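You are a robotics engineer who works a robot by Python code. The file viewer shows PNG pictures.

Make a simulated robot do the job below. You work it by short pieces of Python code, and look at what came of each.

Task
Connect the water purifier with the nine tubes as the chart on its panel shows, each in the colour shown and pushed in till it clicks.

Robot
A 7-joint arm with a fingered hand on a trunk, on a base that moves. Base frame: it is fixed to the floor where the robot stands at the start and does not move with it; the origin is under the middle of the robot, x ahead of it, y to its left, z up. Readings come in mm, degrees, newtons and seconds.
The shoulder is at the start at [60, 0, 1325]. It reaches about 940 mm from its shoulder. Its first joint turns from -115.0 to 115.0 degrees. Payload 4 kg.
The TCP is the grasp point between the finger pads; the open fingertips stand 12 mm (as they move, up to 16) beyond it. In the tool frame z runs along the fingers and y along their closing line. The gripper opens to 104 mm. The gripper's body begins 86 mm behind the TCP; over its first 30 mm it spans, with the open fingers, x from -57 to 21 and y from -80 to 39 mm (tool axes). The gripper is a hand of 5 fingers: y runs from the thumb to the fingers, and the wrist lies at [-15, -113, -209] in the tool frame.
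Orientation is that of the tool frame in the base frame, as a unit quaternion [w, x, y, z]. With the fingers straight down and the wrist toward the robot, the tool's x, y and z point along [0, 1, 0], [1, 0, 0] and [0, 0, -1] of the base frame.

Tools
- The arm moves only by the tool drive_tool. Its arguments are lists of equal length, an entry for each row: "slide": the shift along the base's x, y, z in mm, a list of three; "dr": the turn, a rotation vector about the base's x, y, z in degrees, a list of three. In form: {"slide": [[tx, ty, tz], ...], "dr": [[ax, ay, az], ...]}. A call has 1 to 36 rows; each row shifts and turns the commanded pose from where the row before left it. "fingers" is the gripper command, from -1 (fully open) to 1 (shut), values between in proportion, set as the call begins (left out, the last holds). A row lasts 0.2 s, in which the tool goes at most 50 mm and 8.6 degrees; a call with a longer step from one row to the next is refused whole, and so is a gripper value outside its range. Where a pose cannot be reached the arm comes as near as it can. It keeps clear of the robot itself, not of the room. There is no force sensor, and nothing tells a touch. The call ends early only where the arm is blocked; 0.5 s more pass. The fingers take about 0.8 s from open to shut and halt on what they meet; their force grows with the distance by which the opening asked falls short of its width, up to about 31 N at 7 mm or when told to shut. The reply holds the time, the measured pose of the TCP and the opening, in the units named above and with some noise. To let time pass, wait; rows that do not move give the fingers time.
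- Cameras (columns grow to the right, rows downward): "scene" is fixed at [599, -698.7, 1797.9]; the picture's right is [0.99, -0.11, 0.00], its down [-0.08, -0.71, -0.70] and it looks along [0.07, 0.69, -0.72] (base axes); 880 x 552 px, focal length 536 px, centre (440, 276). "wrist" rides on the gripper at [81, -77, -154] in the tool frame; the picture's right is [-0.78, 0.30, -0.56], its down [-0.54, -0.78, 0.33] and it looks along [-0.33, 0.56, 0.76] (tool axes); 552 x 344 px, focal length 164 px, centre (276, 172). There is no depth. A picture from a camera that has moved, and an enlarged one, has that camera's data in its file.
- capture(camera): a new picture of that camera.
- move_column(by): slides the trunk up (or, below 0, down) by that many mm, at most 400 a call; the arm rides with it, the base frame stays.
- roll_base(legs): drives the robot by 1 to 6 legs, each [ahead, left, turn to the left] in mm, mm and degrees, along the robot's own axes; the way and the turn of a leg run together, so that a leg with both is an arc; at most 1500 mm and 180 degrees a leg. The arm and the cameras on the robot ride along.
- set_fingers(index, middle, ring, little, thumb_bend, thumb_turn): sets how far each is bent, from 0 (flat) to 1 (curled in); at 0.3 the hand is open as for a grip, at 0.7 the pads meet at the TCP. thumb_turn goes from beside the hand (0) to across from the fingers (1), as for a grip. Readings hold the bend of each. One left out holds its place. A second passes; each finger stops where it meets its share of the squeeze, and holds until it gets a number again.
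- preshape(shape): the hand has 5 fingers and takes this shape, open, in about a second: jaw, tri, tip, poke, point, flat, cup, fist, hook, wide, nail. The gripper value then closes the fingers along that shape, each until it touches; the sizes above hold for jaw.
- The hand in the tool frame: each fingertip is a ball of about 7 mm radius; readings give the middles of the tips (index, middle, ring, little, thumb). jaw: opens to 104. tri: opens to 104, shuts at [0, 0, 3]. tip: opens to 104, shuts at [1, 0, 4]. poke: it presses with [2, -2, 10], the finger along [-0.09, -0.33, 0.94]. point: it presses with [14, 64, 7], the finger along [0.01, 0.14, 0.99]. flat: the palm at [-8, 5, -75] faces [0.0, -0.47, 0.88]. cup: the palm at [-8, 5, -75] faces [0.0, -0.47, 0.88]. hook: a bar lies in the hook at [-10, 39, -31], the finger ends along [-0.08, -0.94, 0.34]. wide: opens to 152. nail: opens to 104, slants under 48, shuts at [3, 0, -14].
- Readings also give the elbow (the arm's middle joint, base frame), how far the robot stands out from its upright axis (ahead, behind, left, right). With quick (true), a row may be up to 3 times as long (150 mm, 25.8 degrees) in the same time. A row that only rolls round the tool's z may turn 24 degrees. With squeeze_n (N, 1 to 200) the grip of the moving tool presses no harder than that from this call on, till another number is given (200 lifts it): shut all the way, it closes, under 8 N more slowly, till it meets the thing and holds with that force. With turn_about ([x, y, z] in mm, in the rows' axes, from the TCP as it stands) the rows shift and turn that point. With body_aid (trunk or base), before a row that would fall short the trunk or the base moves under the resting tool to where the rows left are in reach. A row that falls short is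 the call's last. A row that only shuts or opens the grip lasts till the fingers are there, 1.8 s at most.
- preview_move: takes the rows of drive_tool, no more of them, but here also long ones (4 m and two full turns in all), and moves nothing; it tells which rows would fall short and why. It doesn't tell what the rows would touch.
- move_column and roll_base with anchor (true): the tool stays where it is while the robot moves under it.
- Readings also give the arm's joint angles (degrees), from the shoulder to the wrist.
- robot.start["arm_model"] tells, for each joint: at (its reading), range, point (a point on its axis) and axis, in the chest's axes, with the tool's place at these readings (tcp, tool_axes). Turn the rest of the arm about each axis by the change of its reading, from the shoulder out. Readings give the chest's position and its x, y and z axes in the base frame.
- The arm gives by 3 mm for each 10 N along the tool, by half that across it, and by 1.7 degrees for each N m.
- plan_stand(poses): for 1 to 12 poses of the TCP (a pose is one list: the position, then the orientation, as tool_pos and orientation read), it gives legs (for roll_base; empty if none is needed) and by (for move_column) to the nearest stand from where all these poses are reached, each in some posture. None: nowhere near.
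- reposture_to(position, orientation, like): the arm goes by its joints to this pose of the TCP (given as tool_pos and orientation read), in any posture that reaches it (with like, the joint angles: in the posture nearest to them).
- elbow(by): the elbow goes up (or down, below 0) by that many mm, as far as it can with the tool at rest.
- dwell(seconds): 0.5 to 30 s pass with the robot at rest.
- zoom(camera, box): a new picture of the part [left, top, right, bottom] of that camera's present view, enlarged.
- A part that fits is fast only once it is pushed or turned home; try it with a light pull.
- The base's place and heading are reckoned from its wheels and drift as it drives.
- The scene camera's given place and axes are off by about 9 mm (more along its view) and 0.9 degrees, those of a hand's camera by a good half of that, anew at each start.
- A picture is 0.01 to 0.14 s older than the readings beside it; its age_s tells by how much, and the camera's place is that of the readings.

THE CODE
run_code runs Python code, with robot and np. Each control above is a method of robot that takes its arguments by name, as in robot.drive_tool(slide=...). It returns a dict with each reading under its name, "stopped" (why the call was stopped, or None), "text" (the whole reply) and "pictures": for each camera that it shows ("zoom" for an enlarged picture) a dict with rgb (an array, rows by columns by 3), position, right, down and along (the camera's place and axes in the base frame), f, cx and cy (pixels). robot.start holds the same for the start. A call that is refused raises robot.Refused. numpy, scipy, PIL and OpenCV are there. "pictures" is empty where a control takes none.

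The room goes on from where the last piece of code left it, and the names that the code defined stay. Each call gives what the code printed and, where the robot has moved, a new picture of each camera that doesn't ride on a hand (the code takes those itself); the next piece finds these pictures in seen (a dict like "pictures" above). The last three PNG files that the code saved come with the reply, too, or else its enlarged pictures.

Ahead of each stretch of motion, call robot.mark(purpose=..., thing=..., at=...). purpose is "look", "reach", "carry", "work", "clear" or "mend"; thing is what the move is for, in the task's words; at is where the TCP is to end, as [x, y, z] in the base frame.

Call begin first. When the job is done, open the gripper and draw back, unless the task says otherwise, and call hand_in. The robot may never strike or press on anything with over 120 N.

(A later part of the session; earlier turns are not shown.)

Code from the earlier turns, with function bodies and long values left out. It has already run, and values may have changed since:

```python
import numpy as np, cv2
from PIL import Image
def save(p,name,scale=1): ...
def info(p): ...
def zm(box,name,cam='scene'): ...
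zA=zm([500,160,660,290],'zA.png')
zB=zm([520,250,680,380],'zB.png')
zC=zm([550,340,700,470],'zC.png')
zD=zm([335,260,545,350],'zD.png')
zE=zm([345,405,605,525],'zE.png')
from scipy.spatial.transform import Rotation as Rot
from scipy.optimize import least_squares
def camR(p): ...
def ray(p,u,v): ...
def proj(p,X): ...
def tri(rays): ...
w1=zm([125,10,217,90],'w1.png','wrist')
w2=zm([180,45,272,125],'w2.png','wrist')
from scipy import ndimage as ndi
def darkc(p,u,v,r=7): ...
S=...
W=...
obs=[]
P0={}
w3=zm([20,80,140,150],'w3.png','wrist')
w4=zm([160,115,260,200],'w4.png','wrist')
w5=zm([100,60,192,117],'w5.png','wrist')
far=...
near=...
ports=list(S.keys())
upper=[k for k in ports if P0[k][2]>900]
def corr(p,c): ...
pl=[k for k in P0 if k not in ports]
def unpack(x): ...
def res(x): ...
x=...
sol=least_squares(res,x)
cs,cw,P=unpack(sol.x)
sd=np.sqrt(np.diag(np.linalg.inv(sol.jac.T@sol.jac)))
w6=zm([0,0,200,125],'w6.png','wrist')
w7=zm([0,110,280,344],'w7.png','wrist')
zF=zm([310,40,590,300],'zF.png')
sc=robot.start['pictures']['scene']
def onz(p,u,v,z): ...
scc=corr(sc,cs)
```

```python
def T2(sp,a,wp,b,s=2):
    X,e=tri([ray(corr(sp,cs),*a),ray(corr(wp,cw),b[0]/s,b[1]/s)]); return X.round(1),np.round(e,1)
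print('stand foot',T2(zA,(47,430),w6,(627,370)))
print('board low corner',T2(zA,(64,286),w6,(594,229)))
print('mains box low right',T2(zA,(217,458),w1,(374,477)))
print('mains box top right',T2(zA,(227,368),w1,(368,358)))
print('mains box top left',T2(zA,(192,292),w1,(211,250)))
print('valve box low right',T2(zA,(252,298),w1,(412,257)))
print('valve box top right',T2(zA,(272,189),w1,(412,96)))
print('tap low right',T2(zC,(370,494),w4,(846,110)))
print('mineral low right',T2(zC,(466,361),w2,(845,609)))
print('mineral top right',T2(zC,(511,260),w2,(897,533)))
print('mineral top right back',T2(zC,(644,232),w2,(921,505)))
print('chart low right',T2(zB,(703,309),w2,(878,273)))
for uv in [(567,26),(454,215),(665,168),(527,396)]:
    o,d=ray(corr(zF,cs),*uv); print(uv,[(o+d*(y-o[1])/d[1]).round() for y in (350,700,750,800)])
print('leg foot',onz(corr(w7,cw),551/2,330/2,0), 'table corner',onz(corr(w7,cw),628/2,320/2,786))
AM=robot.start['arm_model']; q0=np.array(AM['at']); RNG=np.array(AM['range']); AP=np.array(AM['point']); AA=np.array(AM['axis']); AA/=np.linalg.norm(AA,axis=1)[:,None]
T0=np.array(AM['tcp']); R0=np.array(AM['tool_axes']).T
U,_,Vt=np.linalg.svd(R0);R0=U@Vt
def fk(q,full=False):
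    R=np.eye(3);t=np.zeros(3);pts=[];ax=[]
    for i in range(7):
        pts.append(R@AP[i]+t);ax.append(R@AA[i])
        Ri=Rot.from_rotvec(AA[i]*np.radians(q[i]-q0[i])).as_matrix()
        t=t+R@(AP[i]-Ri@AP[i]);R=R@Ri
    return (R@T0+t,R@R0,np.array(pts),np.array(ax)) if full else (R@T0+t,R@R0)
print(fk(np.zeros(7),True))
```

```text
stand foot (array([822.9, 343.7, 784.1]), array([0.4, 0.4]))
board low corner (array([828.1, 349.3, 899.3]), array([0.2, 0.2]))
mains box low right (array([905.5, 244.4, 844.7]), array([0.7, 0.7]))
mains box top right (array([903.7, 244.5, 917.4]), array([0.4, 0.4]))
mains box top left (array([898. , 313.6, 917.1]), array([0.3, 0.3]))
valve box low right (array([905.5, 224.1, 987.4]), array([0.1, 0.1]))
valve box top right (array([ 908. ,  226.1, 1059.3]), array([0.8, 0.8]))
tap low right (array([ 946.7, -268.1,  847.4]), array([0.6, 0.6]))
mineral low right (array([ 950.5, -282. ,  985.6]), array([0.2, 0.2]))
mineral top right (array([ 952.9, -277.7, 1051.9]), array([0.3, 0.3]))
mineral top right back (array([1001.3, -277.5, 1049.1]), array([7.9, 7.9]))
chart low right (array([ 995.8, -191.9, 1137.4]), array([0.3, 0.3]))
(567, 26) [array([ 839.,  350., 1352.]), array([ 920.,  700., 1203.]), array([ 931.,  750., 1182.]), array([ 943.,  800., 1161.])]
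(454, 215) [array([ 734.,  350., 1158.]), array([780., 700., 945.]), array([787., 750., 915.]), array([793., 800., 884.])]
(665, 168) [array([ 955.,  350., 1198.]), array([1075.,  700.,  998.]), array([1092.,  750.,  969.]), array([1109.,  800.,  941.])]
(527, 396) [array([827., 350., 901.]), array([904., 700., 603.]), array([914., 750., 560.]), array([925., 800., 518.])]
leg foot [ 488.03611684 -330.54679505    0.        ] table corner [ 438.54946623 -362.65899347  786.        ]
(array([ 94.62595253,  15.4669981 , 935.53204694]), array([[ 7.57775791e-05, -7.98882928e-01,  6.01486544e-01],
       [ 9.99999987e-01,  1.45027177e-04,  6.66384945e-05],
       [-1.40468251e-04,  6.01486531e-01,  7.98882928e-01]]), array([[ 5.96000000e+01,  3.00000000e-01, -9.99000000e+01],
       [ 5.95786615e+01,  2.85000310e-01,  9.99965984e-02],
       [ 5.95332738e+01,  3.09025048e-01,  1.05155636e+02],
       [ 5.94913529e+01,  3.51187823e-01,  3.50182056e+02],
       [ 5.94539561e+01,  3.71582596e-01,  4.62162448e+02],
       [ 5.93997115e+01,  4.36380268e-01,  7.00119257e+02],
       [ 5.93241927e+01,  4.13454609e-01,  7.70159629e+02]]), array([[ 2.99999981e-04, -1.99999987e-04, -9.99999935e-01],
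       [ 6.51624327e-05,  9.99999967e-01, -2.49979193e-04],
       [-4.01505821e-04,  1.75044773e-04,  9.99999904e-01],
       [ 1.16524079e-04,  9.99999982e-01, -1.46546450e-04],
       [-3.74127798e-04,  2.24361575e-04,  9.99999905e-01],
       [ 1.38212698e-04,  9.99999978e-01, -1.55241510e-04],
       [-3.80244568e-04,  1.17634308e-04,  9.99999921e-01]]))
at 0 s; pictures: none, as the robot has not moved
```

```python
WR=np.array([-15.1,-113.4,-209.2])
Tz,Rz,pz,_=fk(np.zeros(7),True); WR=Rz.T@(pz[5]-Tz); print(WR)
def Rg(theta,a,rev=False,roll=0,pitch=0):
    th=np.radians(theta);a=np.radians(a); p=np.array([np.cos(th),np.sin(th),0]);u=np.array([0,0,1.])
    z=np.sin(a)*p-np.cos(a)*u; x=np.cos(a)*p+np.sin(a)*u
    if rev: x=-x
    R=np.array([x,np.cross(z,x),z]).T
    R=Rot.from_rotvec(p*np.radians(roll)).as_matrix()@R
    return Rot.from_rotvec(np.cross(p,u)*np.radians(pitch)).as_matrix()@R
def rz(a):c,s=np.cos(a),np.sin(a);return np.array([[c,-s,0],[s,c,0],[0,0,1]])
def ry(a):c,s=np.cos(a),np.sin(a);return np.array([[c,0,s],[0,1,0],[-s,0,c]])
def ik_all(X,R,sh,head=0,n=73):
    Rh=rz(np.radians(head)); w=Rh.T@(X+R@WR-sh); R=Rh.T@R; d=np.linalg.norm(w); out=[]
    if d>=699.5: return out
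    q4=2*np.arccos(d/700); e0=w/2; h=np.sqrt(350**2-d*d/4); n_=w/d
    a=np.array([0,0,1.])-n_[2]*n_; a/=np.linalg.norm(a); b=np.cross(n_,a)
    for ps in np.linspace(-120,120,n):
        E=e0+h*(np.cos(np.radians(ps))*a+np.sin(np.radians(ps))*b); ue=E/350; f=(w-E)/350
        q2=np.arccos(ue[2]); az=np.arctan2(ue[1],ue[0])
        A=rz(az)@ry(q2); fl=A.T@f; q3=np.arctan2(fl[1],fl[0]); A=A@rz(q3)@ry(q4)
        M=A.T@R@Rz.T
        for s in (1,-1):
            q6=s*np.arccos(np.clip(M[2,2],-1,1)); q5=np.arctan2(s*M[1,2],s*M[0,2]); q7=np.arctan2(s*M[2,1],-s*M[2,0])
            q=np.degrees([-az,q2,q3,q4,q5,q6,q7]); m=np.min(np.minimum(q-RNG[:,0],RNG[:,1]-q))
            out.append((m,ps,q,Rh@E+sh))
    return out
st=robot.start; Rn=Rot.from_quat(np.roll(st['orientation'],-1)).as_matrix()
o=ik_all(np.array(st['tool_pos']),Rn,np.array([60,-1,1326.])); print(min(o,key=lambda s:np.abs(s[2]-q0).max()))
sh=np.array([230,60,1250.])
def rep(nm,X,R,sh):
    o=ik_all(X,R,sh); d=np.linalg.norm(X+R@WR-sh)
    o=[s for s in o if abs(s[1])<=45 and s[2][5]>0]
    if not o: print(nm,'far',d.round()); return
    b=max(o,key=lambda s:min(s[0],25)-abs(s[1])*.05); print(nm,d.round(),round(b[0]),round(b[1]),b[2].round())
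for k in ['MAINS OUT','VALVE IN','LIMITER IN','TAP IN','MINERAL OUT']:
    rep(k+' F',P[k]-[15,0,0],Rg(4.9,35),sh); rep(k+' R',P[k]-[15,0,0],Rg(4.9,50,True),sh)
for k in far:
    for e in 'fn':
        t,r_=P[k+e+'t'],P[k+e+'r']; d=t-r_; th=np.degrees(np.arctan2(d[1],d[0]))
        rep(k+e+' F',r_+d*.35,Rg(th,35),sh)
        if e=='n': rep(k+e+' R',r_+d*.35,Rg(th,50,True),sh)
```

```text
[ -15.00021898 -113.45815989 -209.25637084]
(np.float64(28.04199682790032), np.float64(-13.333333333333329), array([-13.85018812,  10.04199683, -83.64549831,  93.63340721,
        46.04610999,  74.66568407, -77.09603737]), array([ 119.25505772,   13.60948577, 1670.63807256]))
MAINS OUT F 645.0 18 -43 [-47.  93. -40.  46. -12.  47. 154.]
MAINS OUT R 575.0 26 3 [ -8.  80.   3.  69. 118.  37. 146.]
VALVE IN F 620.0 27 -40 [-52.  76. -41.  55. -12.  52. 145.]
VALVE IN R 534.0 26 30 [  8.  66.  33.  81. 102.  15. 146.]
LIMITER IN F 584.0 16 -43 [-31.  87. -39.  67. -29.  18. 156.]
LIMITER IN R 606.0 11 0 [ 16.  83.   0.  60.  89.  51. 161.]
TAP IN F 630.0 26 -33 [  5.  89. -31.  52. -47.   8. 146.]
TAP IN R far 739.0
MINERAL OUT F 606.0 32 0 [ 21.  68.   0.  60. -73.  21. 140.]
MINERAL OUT R far 722.0
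O1f F 325.0 7 27 [  -1.   94.   11.  125.  157.   77. -164.]
O1n F 477.0 36 0 [  13.   81.   -0.   94.  -53.   52. -136.]
O1n R 351.0 10 -43 [  -4.   99.  -19.  120. -154.   80.  157.]
K1f F 352.0 9 23 [  -2.   89.   13.  120.  155.   65. -162.]
K1n F 521.0 27 0 [   4.   82.    0.   84.  -53.   57. -145.]
K1n R 387.0 0 -43 [ -11.   95.  -24.  113. -164.   73.  154.]
O2f F 362.0 20 3 [  11.   85.    2.  118.  144.   65. -151.]
O2n F 561.0 25 30 [  40.   89.   25.   73.  -81.   76. -147.]
O2n R 426.0 0 43 [ 75.  93.  28. 105. 164.  62.  79.]
O3f F 393.0 19 13 [   7.   83.    9.  112.  145.   54. -152.]
O3n F 592.0 25 30 [  29.   91.   26.   64.  -71.   81. -147.]
O3n R 431.0 7 -43 [  -8.   93.  -29.  104. -157.   55.  156.]
O4f F 420.0 30 0 [  11.   81.    0.  106.  134.   54. -138.]
O4n F 644.0 13 40 [  37.   99.   35.   46.  -82.   88. -159.]
O4n R 480.0 0 -43 [   4.   92.  -32.   93. -164.   49.  155.]
B1f F 489.0 17 0 [  -6.   81.   -0.   91.  147.   43. -125.]
B1n F 689.0 9 40 [  20.  107.   37.   21.  -73.   98. -163.]
B1n R 504.0 25 -27 [  -2.   87.  -21.   88. -139.   41.  131.]
B2f F 542.0 41 0 [   5.   84.    0.   78.  123.   37. -111.]
B2n F far 774.0
B2n R 585.0 21 -27 [   8.   92.  -22.   67. -143.   29.  123.]
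B3f F 604.0 59 0 [  3.  89.  -0.  61.  92.  39. -88.]
B3n F far 860.0
B3n R 663.0 35 0 [  15.   99.    0.   37. -119.   25.   72.]
K2f F 614.0 37 0 [ -8.  90.  -0.  57. 127.  22. -95.]
K2n F far 806.0
K2n R 613.0 27 0 [  11.   92.   -0.   58. -137.   33.   93.]
at 0 s; pictures: none, as the robot has not moved
```

```python
robot.mark(purpose='reach',thing='black tube end',at=[600,-135,800])
r=robot.preshape(shape='tip'); print(r['text'])
zH2=zm([40,130,260,320],'zH2.png')
wH=zm([180,100,460,290],'wH.png','wrist'); save(wH,'wH.png',2)
```

```text
clock: 0.9
tool_pos: [349.0, -300.1, 1432.9]
orientation: [0.0, 0.707, 0.708, 0.0]
width: 103.3
shape: tip
bend: [0.31, 0.9, 0.92, 0.92, 0.3, 0.97]
fingertips: [[1.3, 57.9, 2.9], [-9.0, -4.2, -41.8], [-24.8, -8.3, -50.1], [-35.8, -9.0, -54.8], [0.2, -59.6, 1.7]]
joint angles: [-42.4, -12.4, -92.1, 93.7, 18.2, 63.1, -57.5]
elbow: [4.4, -52.9, 1670.1]
trunk travel left (down, up): [-905.0, 85.0]
robot x, y, heading: [-1.4, -3.1, 0.1]
stands out: [415.0, 276.0, 276.0, 369.0]
chest position: [-0.0, -1.4, 1326.2]
chest axes: [[1.0, 0.0, -0.0003], [0.0, 1.0, 0.0002], [0.0003, -0.0002, 1.0]]
at 1 s; pictures: scene, zH2.png, wH.png
```

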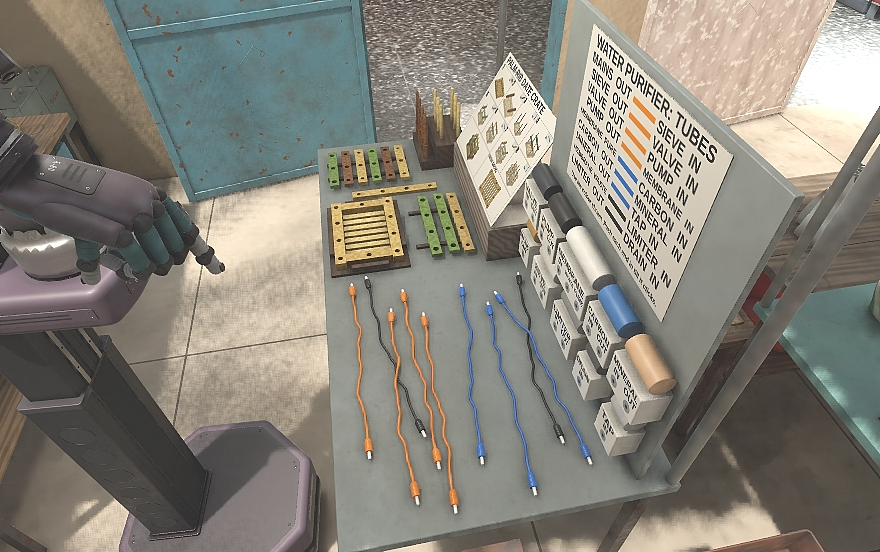

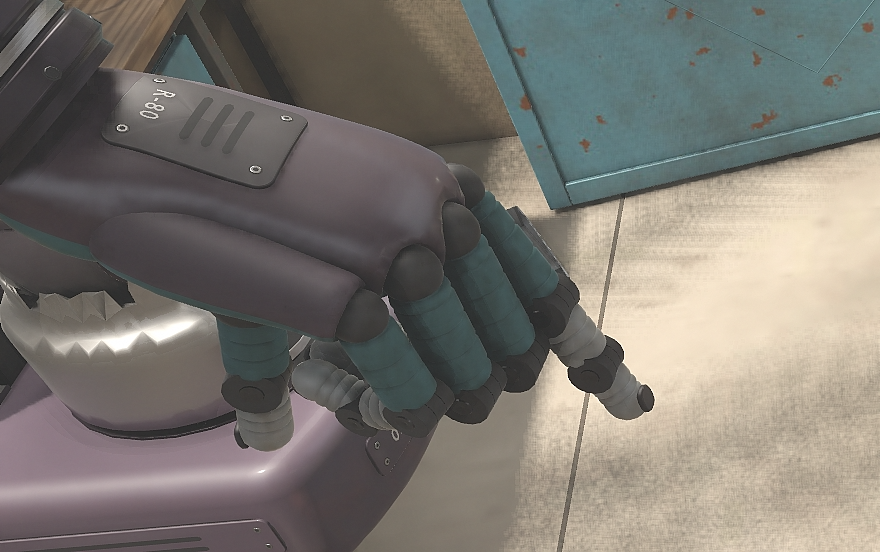

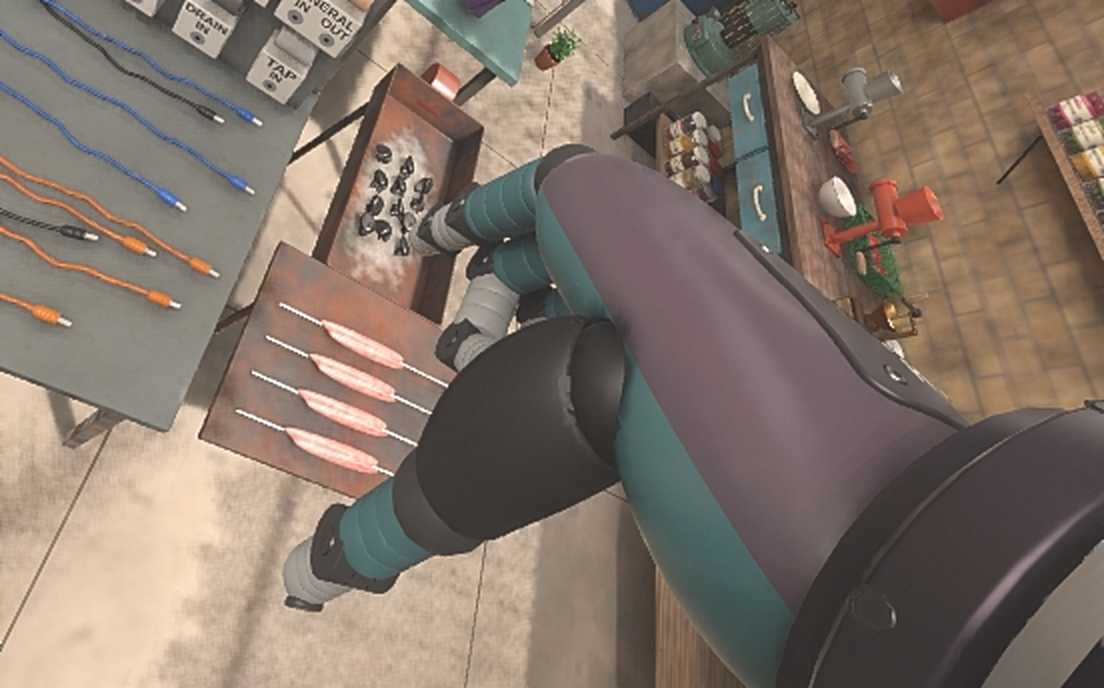

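```python
def pose(r): return np.array(r['tool_pos'],float),Rot.from_quat(np.roll(r['orientation'],-1)).as_matrix()
X,R=pose(r); zc=corr(zH2,cs); tips=np.array(r['fingertips'])
print(proj(zc,X+tips@R.T).round(1)); print(proj(zH2,X+tips@R.T).round(1)); print((2*proj(corr(wH,cw),X+tips@R.T)).round(1))
im=np.asarray(zH2['rgb']).copy()
for u,v in proj(zc,X+tips@R.T): cv2.circle(im,(int(u),int(v)),int(7*zc['f']/600),(255,255,0),1)
Image.fromarray(im[180:500,200:700]).resize((1250,800),Image.LANCZOS).save('a.png')
def onx(p,u,v,xt):
    o,d=ray(p,u,v); o=R.T@(o-X); d=R.T@d; return (o+d*(xt-o[0])/d[0]).round(1)
for nm,uv,xt in [('mid pip',(520,368),-9),('ring pip',(472,397),-27),('little pip',(420,410),-43),('little dip',(358,408),-39),('idx pip',(553,305),6),('idx dip',(596,365),3),('idx tip',(624,400),1.3),('little mcp',(361,316),-49),('ring mcp',(413,272),-29),('mid mcp',(452,230),-8),('thumb ip',(252,392),0)]: print(nm,onx(zc,*uv,xt))
```

```text
[[617.9 395.3]
 [364.9 331.5]
 [323.1 346.7]
 [301.4 360. ]
 [258.  422.9]]
[[586.8 386.4]
 [328.4 321.3]
 [285.3 336.8]
 [262.9 350.4]
 [220.4 412.9]]
[[438.3 239.4]
 [512.5 378.3]
 [575.5 415.2]
 [618.1 434.4]
 [330.9 578.4]]
mid pip [ -9.   36.3 -21.8]
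ring pip [-27.   27.6 -27. ]
little pip [-43.   20.4 -37.8]
little dip [-39.    0.7 -36.9]
idx pip [  6.   47.8 -34.7]
idx dip [  3.   54.3 -10.1]
idx tip [ 1.3 59.2  5.3]
little mcp [-49.   22.6 -80.3]
ring mcp [-29.   30.6 -79. ]
mid mcp [ -8.   35.5 -77.5]
thumb ip [  0.  -55.  -12.4]
at 1 s; pictures: a.png
```

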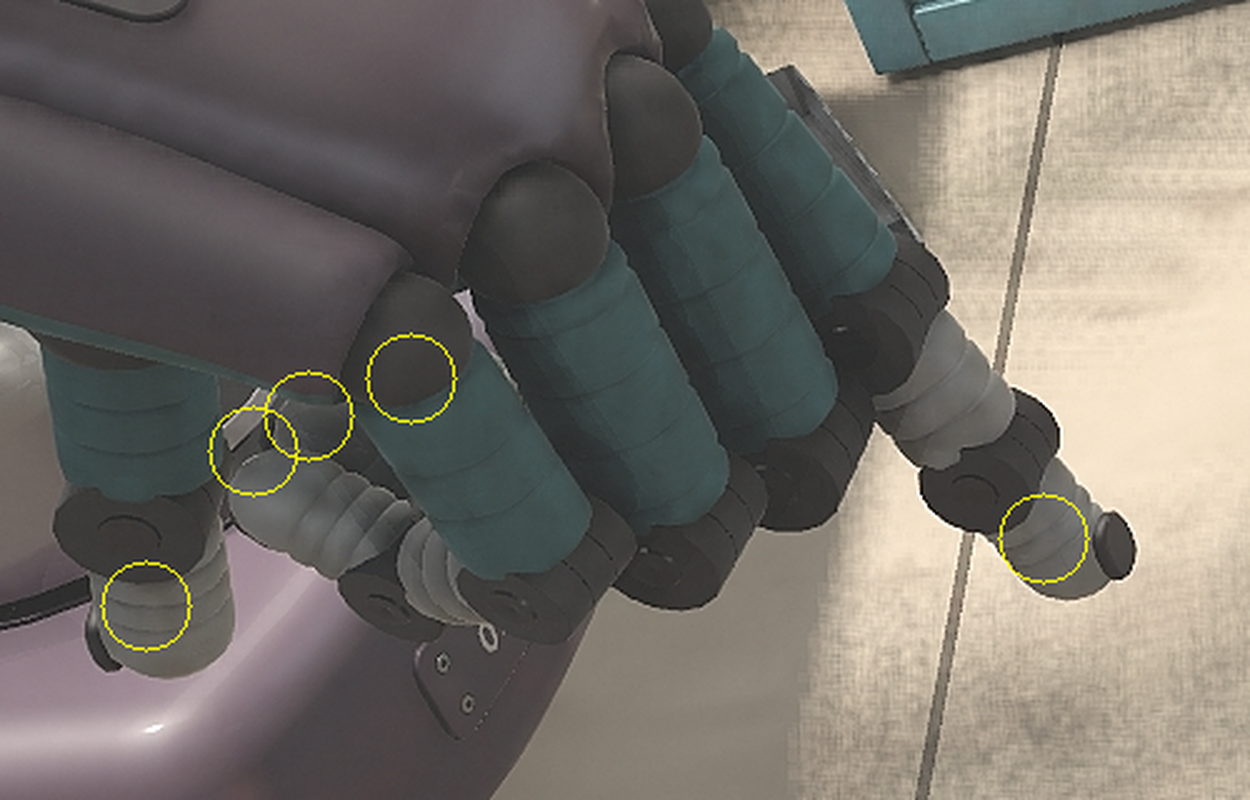

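```python
def repn(nm,X,R,sh):
    o=ik_all(X,R,sh); d=np.linalg.norm(X+R@WR-sh)
    o=[s for s in o if abs(s[1])<=45 and s[2][5]<0]
    if not o: print(nm,'far',d.round()); return
    b=max(o,key=lambda s:min(s[0],25)-abs(s[1])*.05); print(nm,d.round(),round(b[0]),round(b[1]),b[2].round()); return b[2]
sh=np.array([255,-90,1230.])
for k in ['MEMBRANE PURE','LIMITER OUT','DRAIN IN','CARBON OUT','TAP IN','MINERAL OUT']:
    repn(k+' F',P[k]-[15,0,0],Rg(4.9,33),sh); repn(k+' R',P[k]-[15,0,0],Rg(4.9,48,True),sh)
for k in ['B1','B2','B3','K2']:
    for e in 'fn':
        t,r_=P[k+e+'t'],P[k+e+'r']; d=t-r_; th=np.degrees(np.arctan2(d[1],d[0]))
        repn(k+e,r_+d*.35,Rg(th,33) if e=='f' else Rg(th,48,True),sh)
obs0=list(obs)
handobs=[(0,zH2,X+R@tips[0],626,401),(0,zH2,X+R@tips[4],266,427),(0,zH2,X+R@tips[3],310,375)]
```

```text
MEMBRANE PURE F 548.0 52 0 [-17.  58.   0.  77. 112. -47. -16.]
MEMBRANE PURE R 530.0 70 0 [  7.  57.   0.  82. -91. -45. -10.]
LIMITER OUT F 584.0 60 0 [-19.  77.   0.  67. 104. -45.  -4.]
LIMITER OUT R 565.0 70 0 [  6.  76.   0.  72. -80. -45. -24.]
DRAIN IN F 570.0 69 0 [ -9.  75.   0.  71.  94. -39.  -1.]
DRAIN IN R 589.0 63 0 [ 16.  79.  -0.  65. -92. -50. -18.]
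CARBON OUT F 535.0 60 0 [ -5.  56.  -0.  80. 104. -39. -17.]
CARBON OUT R 564.0 61 0 [  19.   61.    0.   73. -102.  -54.   -5.]
TAP IN F 575.0 67 0 [  4.  76.  -0.  69.  85. -32.  -3.]
TAP IN R 639.0 46 0 [  27.   86.    0.   48. -107.  -59.   -7.]
MINERAL OUT F 547.0 64 0 [  7.  57.   0.  77. 100. -30. -23.]
MINERAL OUT R 620.0 51 0 [  29.   69.   -0.   55. -113.  -64.    2.]
B1f 493.0 62 0 [-28.  78.  -0.  90.  -7. -36.  49.]
B1n 458.0 54 0 [ -6.  79.  -0.  98.  55. -56. -64.]
B2f 521.0 68 0 [-16.  79.  -0.  84. -29. -32.  58.]
B2n 522.0 68 0 [  5.  81.  -0.  84.  47. -47. -75.]
B3f 583.0 65 0 [-14.  84.   0.  67. -67. -29.  84.]
B3n 613.0 56 0 [  0.  89.   0.  58.  65. -36. -98.]
K2f 620.0 53 0 [-24.  88.   0.  55. -22. -12.  65.]
K2n 571.0 69 0 [ -5.  85.  -0.  71.  57. -41. -86.]
at 1 s; pictures: none, as the robot has not moved
```

```python
robot.mark(purpose='reach',thing='blue tube end',at=[805,-275,900])
r=robot.roll_base(legs=[[195,-87,0]]); print(r['text'])
r=robot.move_column(by=-95); print(r['text'])
def quat(R): return np.roll(Rot.from_matrix(R).as_quat(),1).tolist()
w8=zm([0,0,276,172],'w8.png','wrist'); save(w8,'w8.png',2)
```

```text
clock: 3.0
tool_pos: [548.4, -390.9, 1433.1]
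orientation: [0.0, 0.709, 0.705, 0.0]
width: 103.9
shape: tip
bend: [0.3, 0.93, 0.95, 0.96, 0.3, 0.97]
fingertips: [[-0.2, 57.6, 1.9], [-8.9, -3.7, -46.8], [-25.4, -7.4, -55.3], [-37.2, -8.1, -61.2], [0.7, -59.9, 2.5]]
joint angles: [-42.5, -12.4, -92.2, 93.7, 18.1, 63.2, -57.4]
elbow: [206.6, -139.7, 1664.9]
trunk travel left (down, up): [-905.0, 85.0]
robot x, y, heading: [204.1, -92.8, -0.1]
stands out: [416.0, 276.0, 276.0, 370.0]
chest position: [203.7, -88.8, 1324.9]
chest axes: [[1.0, -0.0072, -0.0006], [0.0072, 1.0, 0.0003], [0.0006, -0.0003, 1.0]]
clock: 4.9
tool_pos: [548.1, -391.1, 1338.4]
orientation: [0.0, 0.709, 0.705, 0.0]
width: 103.9
shape: tip
bend: [0.3, 0.93, 0.95, 0.96, 0.3, 0.97]
fingertips: [[-0.2, 57.6, 1.9], [-8.9, -3.7, -46.8], [-25.4, -7.4, -55.3], [-37.2, -8.1, -61.2], [0.7, -59.9, 2.5]]
joint angles: [-42.4, -12.4, -92.2, 93.7, 18.1, 63.2, -57.5]
elbow: [208.0, -137.8, 1574.3]
trunk travel left (down, up): [-810.0, 180.0]
robot x, y, heading: [204.3, -92.9, -0.1]
stands out: [415.0, 276.0, 276.0, 369.0]
chest position: [203.2, -88.6, 1229.9]
chest axes: [[1.0, -0.0072, -0.0003], [0.0072, 1.0, 0.0002], [0.0003, -0.0002, 1.0]]
at 5 s; pictures: scene, w8.png
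```

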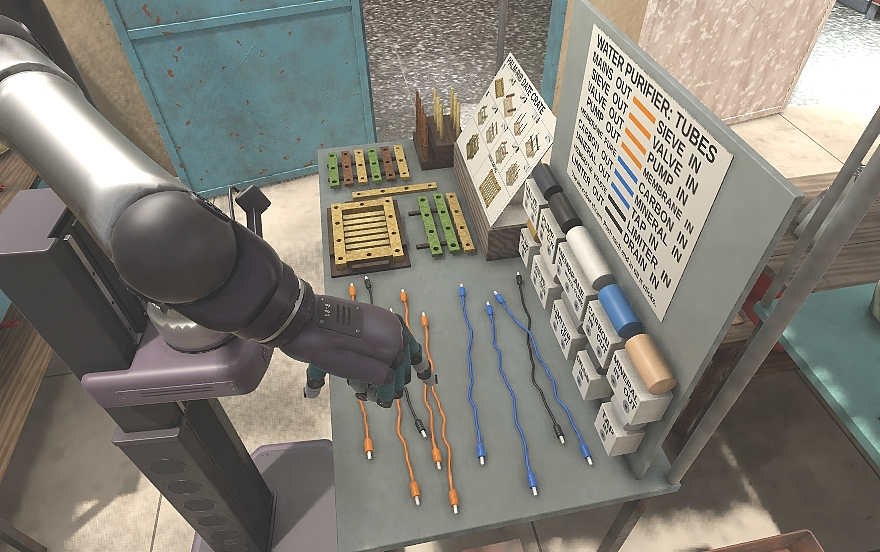

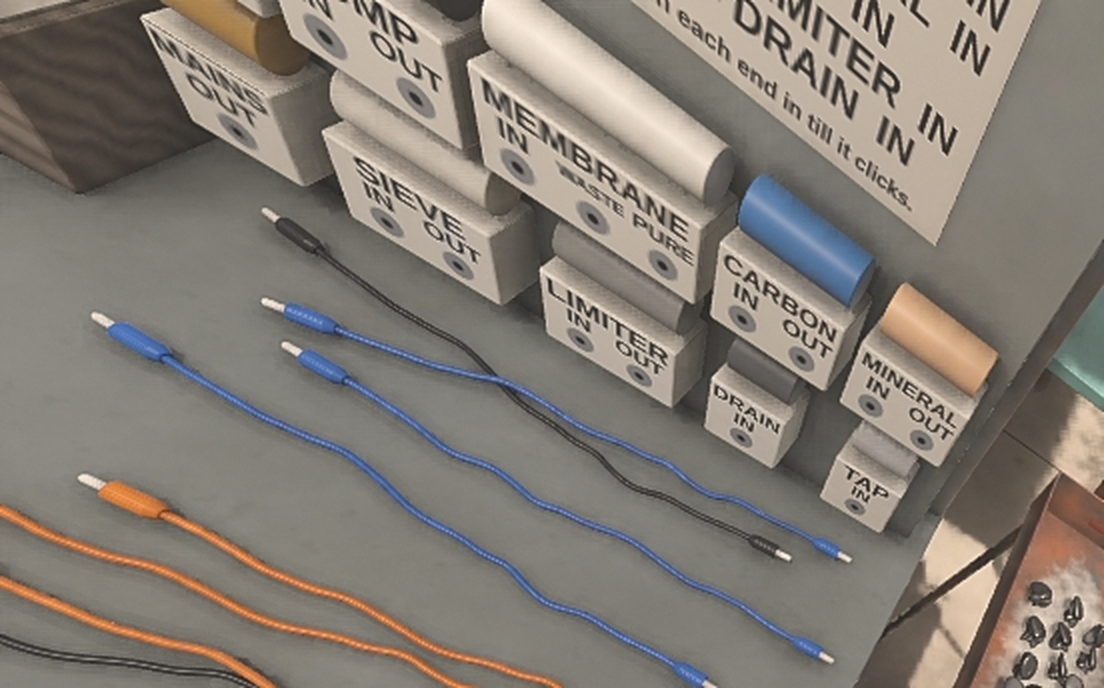

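```python
CUR={'r':r}
ST=1
def zoom_at(cam,u,v,k=6.0):
    Wd,H=(880,552) if cam=='scene' else (552,344)
    w_,h_=Wd/k,H/k; l=min(max(u-w_/2,0),Wd-w_); t=min(max(v-h_/2,0),H-h_)
    rr=robot.zoom(camera=cam,box=[float(l),float(t),float(l+w_),float(t+h_)]); CUR['r']=rr
    return rr['pictures']['zoom']
def cap(cam):
    rr=robot.capture(camera=cam); CUR['r']=rr; return rr['pictures'][cam]
wf=cap('wrist'); wfc=corr(wf,cw)
groups=[['MAINS OUT'],['PUMP IN','PUMP OUT'],['SIEVE IN','SIEVE OUT'],['MEMBRANE IN','MEMBRANE WASTE','MEMBRANE PURE'],['LIMITER IN','LIMITER OUT'],['CARBON IN','CARBON OUT','DRAIN IN'],['MINERAL IN','MINERAL OUT','TAP IN']]
tiles=[];new=[]
for g in groups:
    c=proj(wfc,np.mean([P[k] for k in g],0)); z=zoom_at('wrist',*c); zc=corr(z,cw)
    for k in g:
        u,v=proj(zc,P[k]); gimg=ndi.gaussian_filter(np.asarray(z['rgb']).astype(float).mean(2),2)
        print(k,round(u),round(v))
        new.append((k,z,u,v))
    im=np.asarray(z['rgb']).copy()
    for k in g: cv2.circle(im,tuple(int(a) for a in proj(zc,P[k])),3,(255,0,0),1)
    tiles.append(im)
tiles.append(tiles[0]*0)
Image.fromarray(np.vstack([np.hstack(tiles[i:i+2]) for i in range(0,8,2)])).save('a.png')
zI=zoom_at('scene',375,370); save(zI,'b.png'); zJ=zoom_at('scene',260,235); save(zJ,'c.png')
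X,R=pose(CUR['r']); tips=np.array(CUR['r']['fingertips']); print(proj(corr(zI,cs),X+tips@R.T).round(1), proj(corr(zJ,cs),wf['position']))
```

```text
MAINS OUT 276 172
PUMP IN 206 51
PUMP OUT 343 143
SIEVE IN 222 139
SIEVE OUT 329 204
MEMBRANE IN 163 95
MEMBRANE WASTE 276 172
MEMBRANE PURE 381 243
LIMITER IN 231 145
LIMITER OUT 320 199
CARBON IN 248 86
CARBON OUT 337 146
DRAIN IN 247 265
MINERAL IN 260 99
MINERAL OUT 337 151
TAP IN 236 251
Traceback (most recent call last):
  File "code14", line 26, in <module>
    X,R=pose(CUR['r']); tips=np.array(CUR['r']['fingertips']); print(proj(corr(zI,cs),X+tips@R.T).round(1), proj(corr(zJ,cs),wf['position']))
        ~~~~^^^^^^^^^^
  File "code11", line 2, in pose
    def pose(r): return np.array(r['tool_pos'],float),Rot.from_quat(np.roll(r['orientation'],-1)).as_matrix()
                                 ~^^^^^^^^^^^^
KeyError: 'tool_pos'
at 5 s; pictures: a.png, b.png, c.png
```

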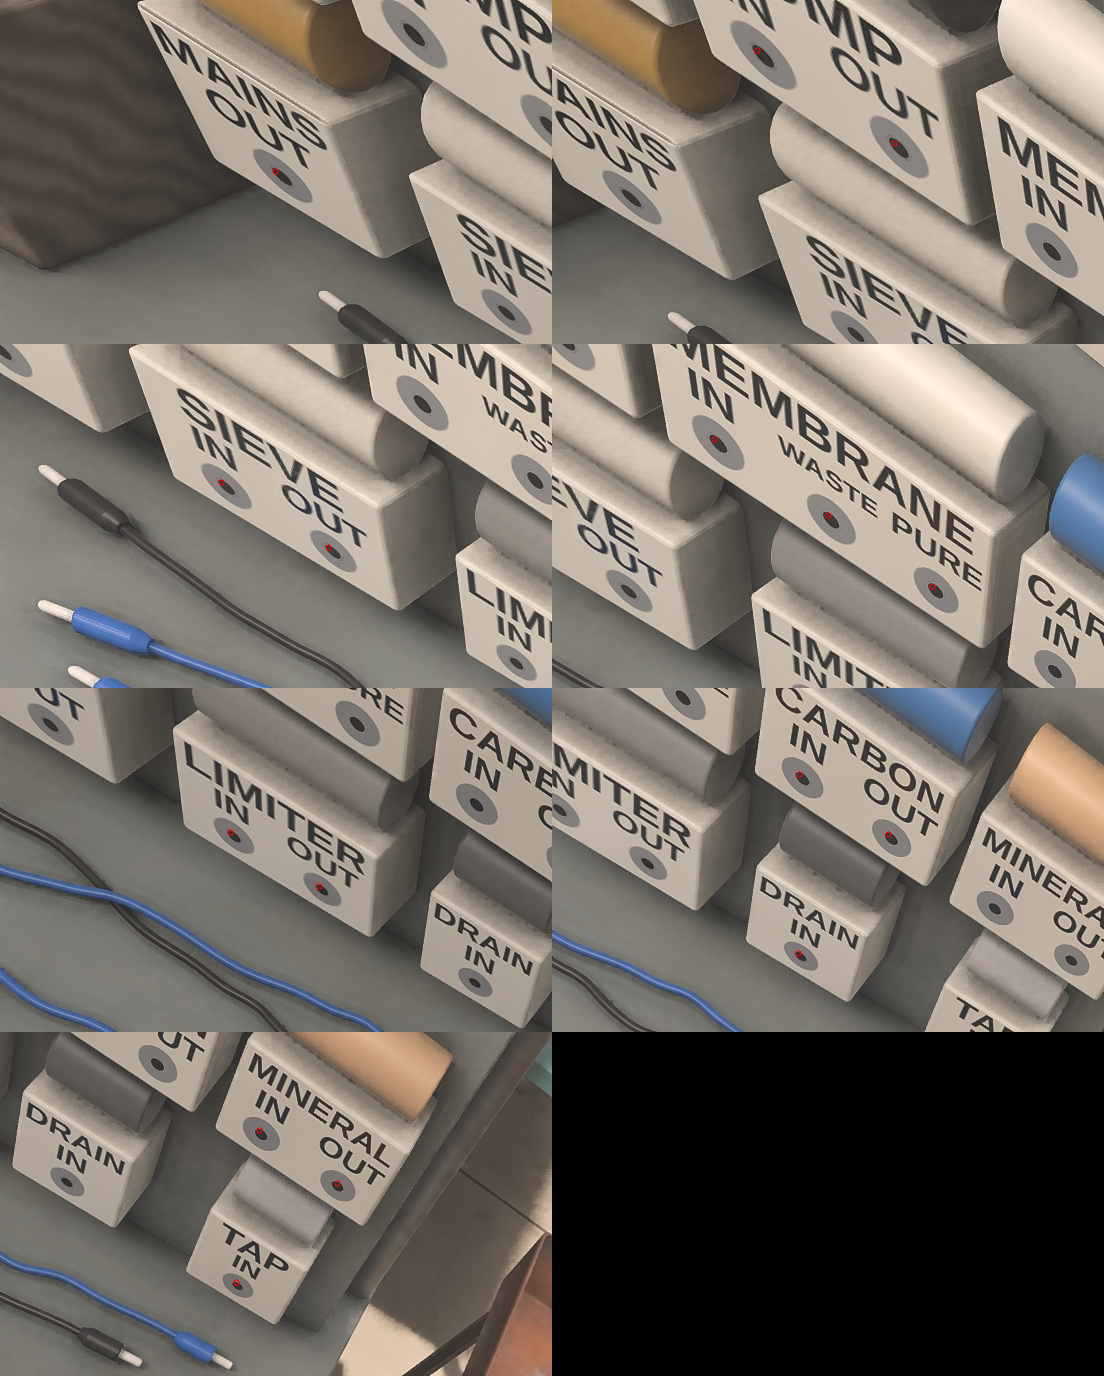

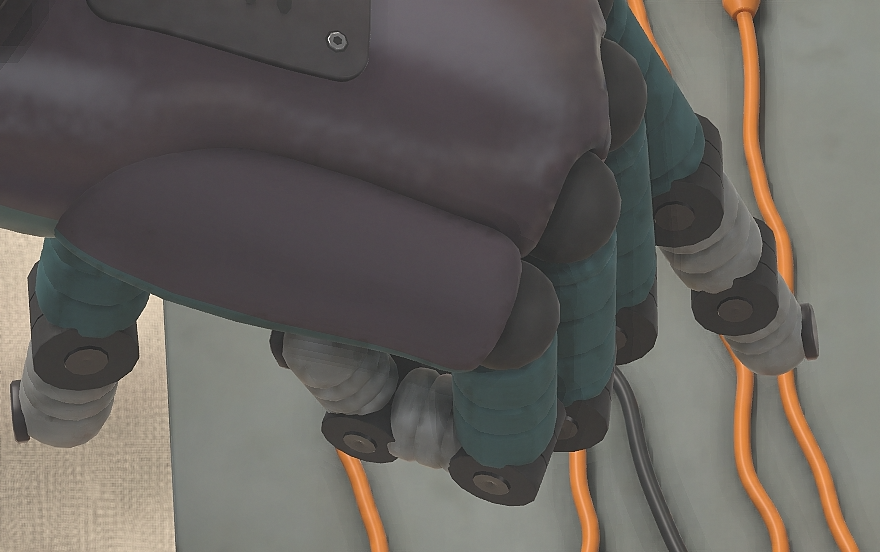

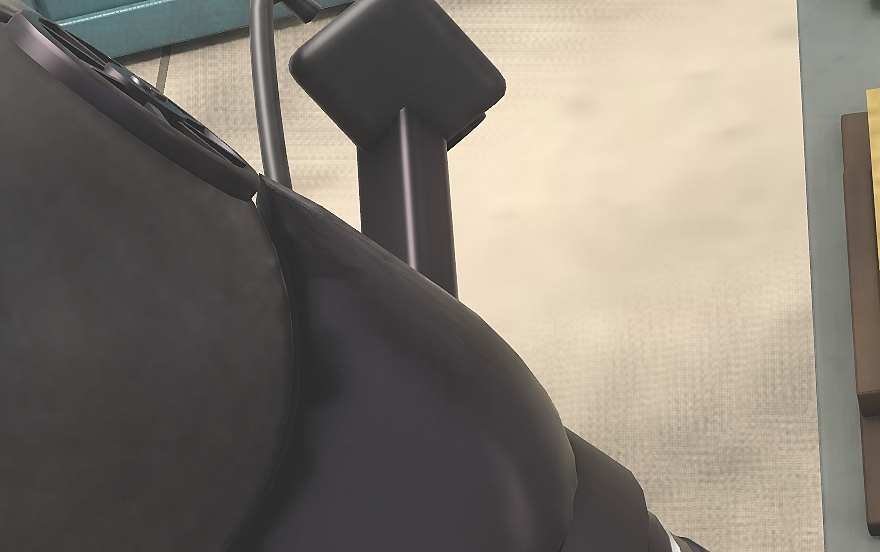

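```python
CUR['m']=r
def zoom_at(cam,u,v,k=6.0):
    Wd,H=(880,552) if cam=='scene' else (552,344)
    w_,h_=Wd/k,H/k; l=min(max(u-w_/2,0),Wd-w_); t=min(max(v-h_/2,0),H-h_)
    return robot.zoom(camera=cam,box=[float(l),float(t),float(l+w_),float(t+h_)])['pictures']['zoom']
def cap(cam): return robot.capture(camera=cam)['pictures'][cam]
def meta(p): return {k:p[k] for k in ('position','right','down','along','f','cx','cy')}
def hole(p,u,v,rad,search=14):
    # centre of a port's dark hole; rad = its radius in px
    g=np.asarray(p['rgb']).astype(float).mean(2); s=ndi.gaussian_filter(g,max(rad*.45,.8))
    H,Wd=g.shape; yy,xx=np.mgrid[:H,:Wd]
    m=np.hypot(xx-u,yy-v)<=search
    if not m.any(): return None
    i=np.argmin(np.where(m,s,999)); v0,u0=np.unravel_index(i,g.shape)
    s=ndi.gaussian_filter(g,.7); d=np.hypot(xx-u0,yy-v0); lo=np.median(s[d<=max(1.5,rad*.3)]); ring=np.percentile(s[(d>rad*1.3)&(d<rad*2.2)],25)
    th=(lo+ring)/2; w=np.clip((th-s)/(0.5*(ring-lo)+1e-6)+.5,0,1)*(d<rad*2.6)
    lab,n=ndi.label(w>.15); w=w*(lab==lab[v0,u0])
    return (w*xx).sum()/w.sum()+.5,(w*yy).sum()/w.sum()+.5,w.sum(),ring-lo
OB=[dict(k=k,c=c,p=meta(p),uv=(u,v),st=0,s=(0.5 if k in ports else 2.)) for k,c,p,u,v in obs0]
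for k,z,u,v in new:
    dist=np.linalg.norm(P[k]-z['position']); h=hole(z,u,v,3.5*z['f']/dist*1.2); print(k,np.round(h,1)); OB.append(dict(k=k,c='w',p=meta(z),uv=h[:2],st=1,s=0.6))
X,R=pose(r); tips=np.array(r['fingertips']); print(proj(corr(zI,cs),X+tips@R.T).round(1))
HO=[dict(p=meta(p),X=Xh,uv=(u,v),st=0,s=2.5) for s_,p,Xh,u,v in handobs]+[dict(p=meta(zI),X=X+R@tips[4],uv=(67,402),st=1,s=4),dict(p=meta(zI),X=X+R@tips[0],uv=(768,336),st=1,s=4)]
CAL=dict(x=None); NST=2
def st2w(o,X):  # station frame -> world (= station 1)
    c=np.array([600.,0,0]); return (np.asarray(X)-c)@rz(np.radians(o[2])).T+c+[o[0],o[1],0]
def w2st(o,X):
    c=np.array([600.,0,0]); return (np.asarray(X)-c-[o[0],o[1],0])@rz(np.radians(o[2]))+c
def unpack2(x):
    cs,cw,P=unpack(x); n=35+2*len(pl); off=np.vstack([x[n:n+3],np.zeros(3),x[n+3:].reshape(-1,3)]); return cs,cw,P,off
def prep():
    for o in OB+HO:
        if 'R' not in o:
            U,_,Vt=np.linalg.svd(camR(o['p'])); o['R']=U@Vt
def res2(x):
    cs,cw,P,off=unpack2(x); Rc={'s':Rot.from_rotvec(np.radians(cs[3:])).as_matrix(),'w':Rot.from_rotvec(np.radians(cw[3:])).as_matrix()}; tc={'s':cs[:3],'w':cw[:3]}
    r=[]
    for o in OB+HO:
        c=o.get('c','s')
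        Xw=P[o['k']] if 'k' in o else st2w(off[o['st']],o['X'])
        if c=='w': Xw=w2st(off[o['st']],Xw)
        q=((Xw-o['p']['position'])@o['R']-tc[c])@Rc[c]; p=o['p']
        r+=[(p['cx']+p['f']*q[0]/q[2]-o['uv'][0])/o['s'],(p['cy']+p['f']*q[1]/q[2]-o['uv'][1])/o['s']]
    r+=list(cs[:3]/[6,6,9])+list(cs[3:]/0.6)+list(cw[:3]/3.5)+list(cw[3:]/0.35)+list((off/[5,5,.4]).ravel())
    return np.array(r)
def BA(verbose=True):
    global cs,cw,P,OFF,YAW,ZP,XB
    prep(); n=35+2*len(pl)+3*(NST-1); x=np.r_[XB,np.zeros(n-len(XB))]
    s=least_squares(res2,x,loss='soft_l1',f_scale=2.); XB=s.x; cs,cw,P,OFF=unpack2(XB); YAW=XB[13]; ZP=XB[16]
    sd=np.sqrt(np.diag(np.linalg.inv(s.jac.T@s.jac)))
    if verbose:
        print('cs',cs.round(2),'cw',cw.round(2),'\nx0,yaw,zu,zl,zplug',XB[12:17].round(2),'sd',sd[12:17].round(2),'\noff',OFF.round(2).tolist(),'rms',np.sqrt(np.mean(s.fun**2)).round(2))
    return s
np.set_printoptions(suppress=True,linewidth=160)
XB=sol.x.copy(); s=BA()
for k in ['TAP IN','MINERAL OUT','B2nt','B2nr']: print(k,P[k].round(1))
def grasp_of(t,r_):
    d=(t-r_)/np.linalg.norm(t-r_); return t-d*26.5,np.degrees(np.arctan2(d[1],d[0]))
G,th=grasp_of(P['B2nt'],P['B2nr']); print(G,th)
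```

```text
MAINS OUT [281.9 176.5 113.8  35.5]
PUMP IN [211.1  56.  163.6  15.9]
PUMP OUT [346.9 148.  165.8  31.9]
SIEVE IN [226.4 143.3 106.9  55.2]
SIEVE OUT [333.1 207.9 101.   66. ]
MEMBRANE IN [166.3  99.9 162.8  60.3]
MEMBRANE WASTE [279.1 176.2 149.5  74.6]
MEMBRANE PURE [383.6 246.9 132.4  73.4]
LIMITER IN [234.  148.6  85.5  62.1]
LIMITER OUT [321.9 202.1  74.6  69.7]
CARBON IN [250.3  90.6 114.5  70.7]
CARBON OUT [339.3 150.8 104.   70.5]
DRAIN IN [248.7 268.5  62.8  74.4]
MINERAL IN [261.  102.6  91.9  64.5]
MINERAL OUT [337.5 154.3  81.8  66.1]
TAP IN [237.5 254.   53.9  60.5]
[[728.8 334.6]
 [330.3 238.6]
 [297.3 297.5]
 [285.7 341.8]
 [ 30.  393.4]]
cs [-9.2   1.7  -1.45  0.47 -0.55  0.43] cw [-3.09 -0.22 -2.61 -0.13  0.01 -0.23] 
x0,yaw,zu,zl,zplug [ 918.91    4.7  1002.78  860.14  791.66] sd [2.95 0.26 3.41 4.05 4.39] 
off [[-0.93, -1.15, -0.17], [0.0, 0.0, 0.0]] rms 0.55
TAP IN [ 938.  -231.9  860.1]
MINERAL OUT [ 940.1 -257.5 1002.8]
B2nt [ 799.8 -300.5  791.7]
B2nr [ 799.4 -257.7  791.7]
[ 799.55510551 -273.98202157  791.65856158] -89.50684930399679
at 5 s; pictures: none, as the robot has not moved
```

```python
PIN=np.array([1.,0,4.])
def shoulder(r): 
    A=np.array(r['chest axes']); return np.array(r['chest position'])+A.T@[59.6,.3,0]
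sh=shoulder(r)
Rh=Rg(th,48,True); Xh=G-Rh@PIN+[-25,30,110]
qh=repn('hover',Xh,Rh,sh); qs=np.array(r['joint angles'])
for s_ in np.linspace(0,1,11):
    T_,R_,pp,_=fk(qs+(qh-qs)*s_,True); c=np.array(r['chest position']); print(round(s_,1),(T_+c).round(),(pp[5]+c).round(),(pp[3]+c).round())
X,R=pose(r)
pv=robot.preview_move(slide=[(Xh-X).tolist()],dr=[np.degrees(Rot.from_matrix(Rh@R.T).as_rotvec()).tolist()]); print(pv)
```

```text
hover 433.0 49 0 [  1.  62.  -0. 103.  51. -48. -75.]
0.0 [ 550. -387. 1338.] [ 436. -402. 1547.] [ 207. -139. 1572.]
0.1 [ 613. -376. 1353.] [ 488. -352. 1554.] [ 239. -107. 1579.]
0.2 [ 675. -360. 1352.] [ 540. -305. 1541.] [ 275.  -80. 1580.]
0.3 [ 733. -340. 1333.] [ 591. -264. 1510.] [ 315.  -59. 1575.]
0.4 [ 782. -321. 1297.] [ 636. -229. 1461.] [ 357.  -44. 1564.]
0.5 [ 821. -303. 1245.] [ 671. -201. 1400.] [ 400.  -37. 1548.]
0.6 [ 844. -289. 1181.] [ 694. -178. 1330.] [ 442.  -36. 1526.]
0.7 [ 851. -277. 1110.] [ 704. -159. 1256.] [ 481.  -42. 1500.]
0.8 [ 840. -266. 1037.] [ 700. -140. 1183.] [ 517.  -55. 1469.]
0.9 [ 814. -255.  967.] [ 684. -120. 1115.] [ 547.  -73. 1434.]
1.0 [ 775. -241.  905.] [ 660.  -97. 1057.] [ 571.  -95. 1395.]
{'stopped': None, 'text': 'would fall short: row 1 (row 1: joint 1 at its end (1 is at the shoulder); short by 274.0 mm and 26.0 degrees; another posture of the arm reaches the last pose; with body_aid the robot looks for a place from which the rows are in reach)\nfingertips at the last pose, as now bent (base frame): [[832.0, -242.0, 903.0], [770.0, -212.0, 943.0], [767.0, -217.0, 960.0], [766.0, -220.0, 973.0], [714.0, -243.0, 903.0]]', 'would fall short': 'row 1 (row 1: joint 1 at its end (1 is at the shoulder); short by 274.0 mm and 26.0 degrees; another posture of the arm reaches the last pose; with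 body_aid the robot looks for a place from which the rows are in reach)', 'fingertips at the last pose, as now bent (base frame)': [[832.0, -242.0, 903.0], [770.0, -212.0, 943.0], [767.0, -217.0, 960.0], [766.0, -220.0, 973.0], [714.0, -243.0, 903.0]], 'pictures': {}}
at 5 s; pictures: scene
```

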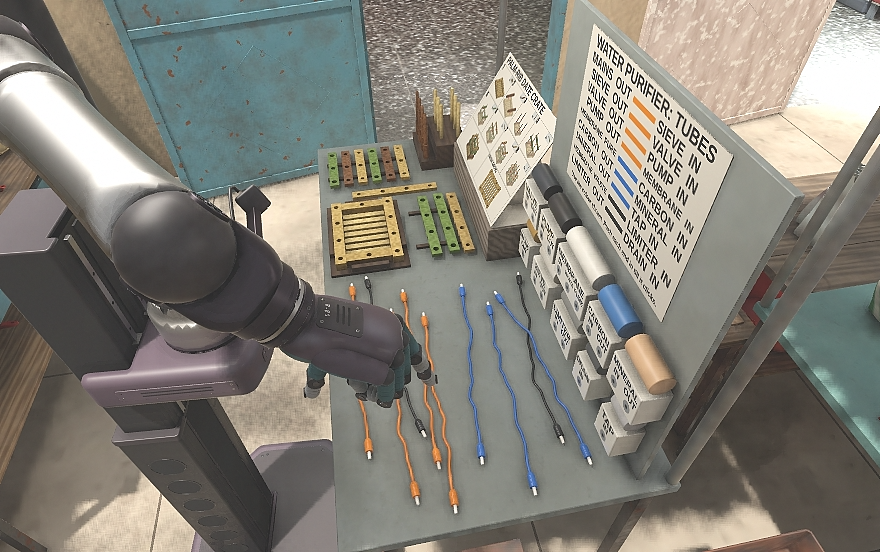

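```python
from scipy.spatial.transform import Slerp
from scipy.interpolate import PchipInterpolator
def fing(w): return float(np.clip(1-2*w/104,-1,1))
def show(r):
    X,R=pose(r); print('t',r['clock'],'pos',X,'w',r['width'],'q',r['joint angles'],'chest z',r['chest position'][2],'stopped',r['stopped'])
    extra=[l for l in r['text'].split('\n') if l.split(':')[0] not in ('clock','tool_pos','orientation','width','shape','bend','fingertips','joint angles','elbow','trunk travel left (down, up)','robot x, y, heading','stands out','chest position','chest axes')]
    if extra: print('   !!',extra)
def rows_for(X0,R0_,wps,v=40.,w=7.5,ease=True):
    Xs=np.array([X0]+[np.array(a,float) for a,b in wps]); Rs=[R0_]
    for a,b in wps: Rs.append(Rs[-1] if b is None else b)
    rs=Rot.from_matrix(np.array(Rs)); ang=np.degrees((rs[1:]*rs[:-1].inv()).magnitude()); L=np.linalg.norm(np.diff(Xs,axis=0),axis=1)
    t=np.r_[0,np.cumsum(np.maximum(np.maximum(L/v,ang/w),1e-3))]
    f=PchipInterpolator(t,Xs) if len(t)>2 else (lambda s:Xs[0]+np.outer(s/t[-1],Xs[1]-Xs[0])); sl=Slerp(t,rs)
    n=max(1,int(np.ceil(t[-1]+(1.5 if ease and t[-1]>1.5 else 0))))
    while True:
        wt=np.ones(n)
        if ease and n>=4: wt[0]=.55; wt[-1]=.35; wt[-2]=.75
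        s=np.clip(np.r_[0,np.cumsum(wt)]/wt.sum()*t[-1],0,t[-1]); XX=f(s); RR=sl(s)
        sl_=np.diff(XX,axis=0); dr=np.degrees((RR[1:]*RR[:-1].inv()).as_rotvec())
        if np.linalg.norm(sl_,axis=1).max()<=min(49.5,v*1.25) and np.linalg.norm(dr,axis=1).max()<=8.5: return sl_,dr
        n+=1
def go(wps,v=40.,w=7.5,width=None,fingers=None,squeeze=None,base='cmd',check=True,ease=True):
    X0,R0_=CUR['cmd'] if base=='cmd' else pose(CUR['m'])
    sl_,dr=rows_for(X0,R0_,wps,v,w,ease)
    assert len(sl_)<=36,len(sl_)
    if check and (np.abs(sl_).sum()>60 or np.abs(dr).sum()>10):
        pv=robot.preview_move(slide=sl_.tolist(),dr=dr.tolist())
        if pv.get('would fall short') not in (None,'none','no row','nothing',[]) and 'row ' in str(pv.get('would fall short')):
            print('PREVIEW',pv['text']); raise RuntimeError('short')
    kw={}
    if width is not None: kw['fingers']=fing(width)
    if fingers is not None: kw['fingers']=fingers
    if squeeze is not None: kw['squeeze_n']=squeeze
    r=robot.drive_tool(slide=sl_.tolist(),dr=dr.tolist(),**kw); CUR['m']=r
    Rl=R0_
    for a,b in wps: Rl=Rl if b is None else b
    CUR['cmd']=(np.array(wps[-1][0],float),Rl); X,R=pose(r)
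    show(r); print('   err',(X-CUR['cmd'][0]).round(1),np.degrees(Rot.from_matrix(R@Rl.T).as_rotvec()).round(2),len(sl_),'rows')
    return r
X1=np.array([700,-245,990.]); q1=repn('via',X1,Rh,sh)
robot.mark(purpose='reach',thing='blue tube end',at=G.round().tolist())
r=robot.reposture_to(position=X1.tolist(),orientation=quat(Rh),like=q1.tolist()); CUR['m']=r; CUR['cmd']=(X1,Rh); show(r)
Xh=G-Rh@PIN+[-10,10,70]
r=go([(Xh,Rh)],width=32)
print(r['fingertips'],r['bend'])
wf=cap('wrist'); save(wf,'w.png',2)
```

```text
via 335.0 29 0 [  2.  44.  -0. 123.  49. -48. -73.]
t 8.5 pos [ 700.8 -245.   988.1] w 104.0 q [0.2, 44.1, -1.6, 122.9, 49.2, -48.0, -72.2] chest z 1231.5 stopped None
t 10.8 pos [ 791.8 -261.9  865.6] w 31.5 q [1.9, 68.7, -2.0, 97.0, 48.3, -46.3, -72.6] chest z 1228.3 stopped None
   !! ["joints allow a turn about the tool's z of: [300.0, -190.0]"]
   err [ 2.3 -0.2  0.5] [-0.16  0.02 -0.24] 6 rows
[[0.1, 23.0, 4.9], [-8.9, -3.7, -46.8], [-24.7, -7.2, -55.5], [-36.4, -8.2, -61.7], [0.5, -23.6, 2.2]] [0.57, 0.93, 0.95, 0.96, 0.58, 1.0]
at 11 s; pictures: scene, w.png
```

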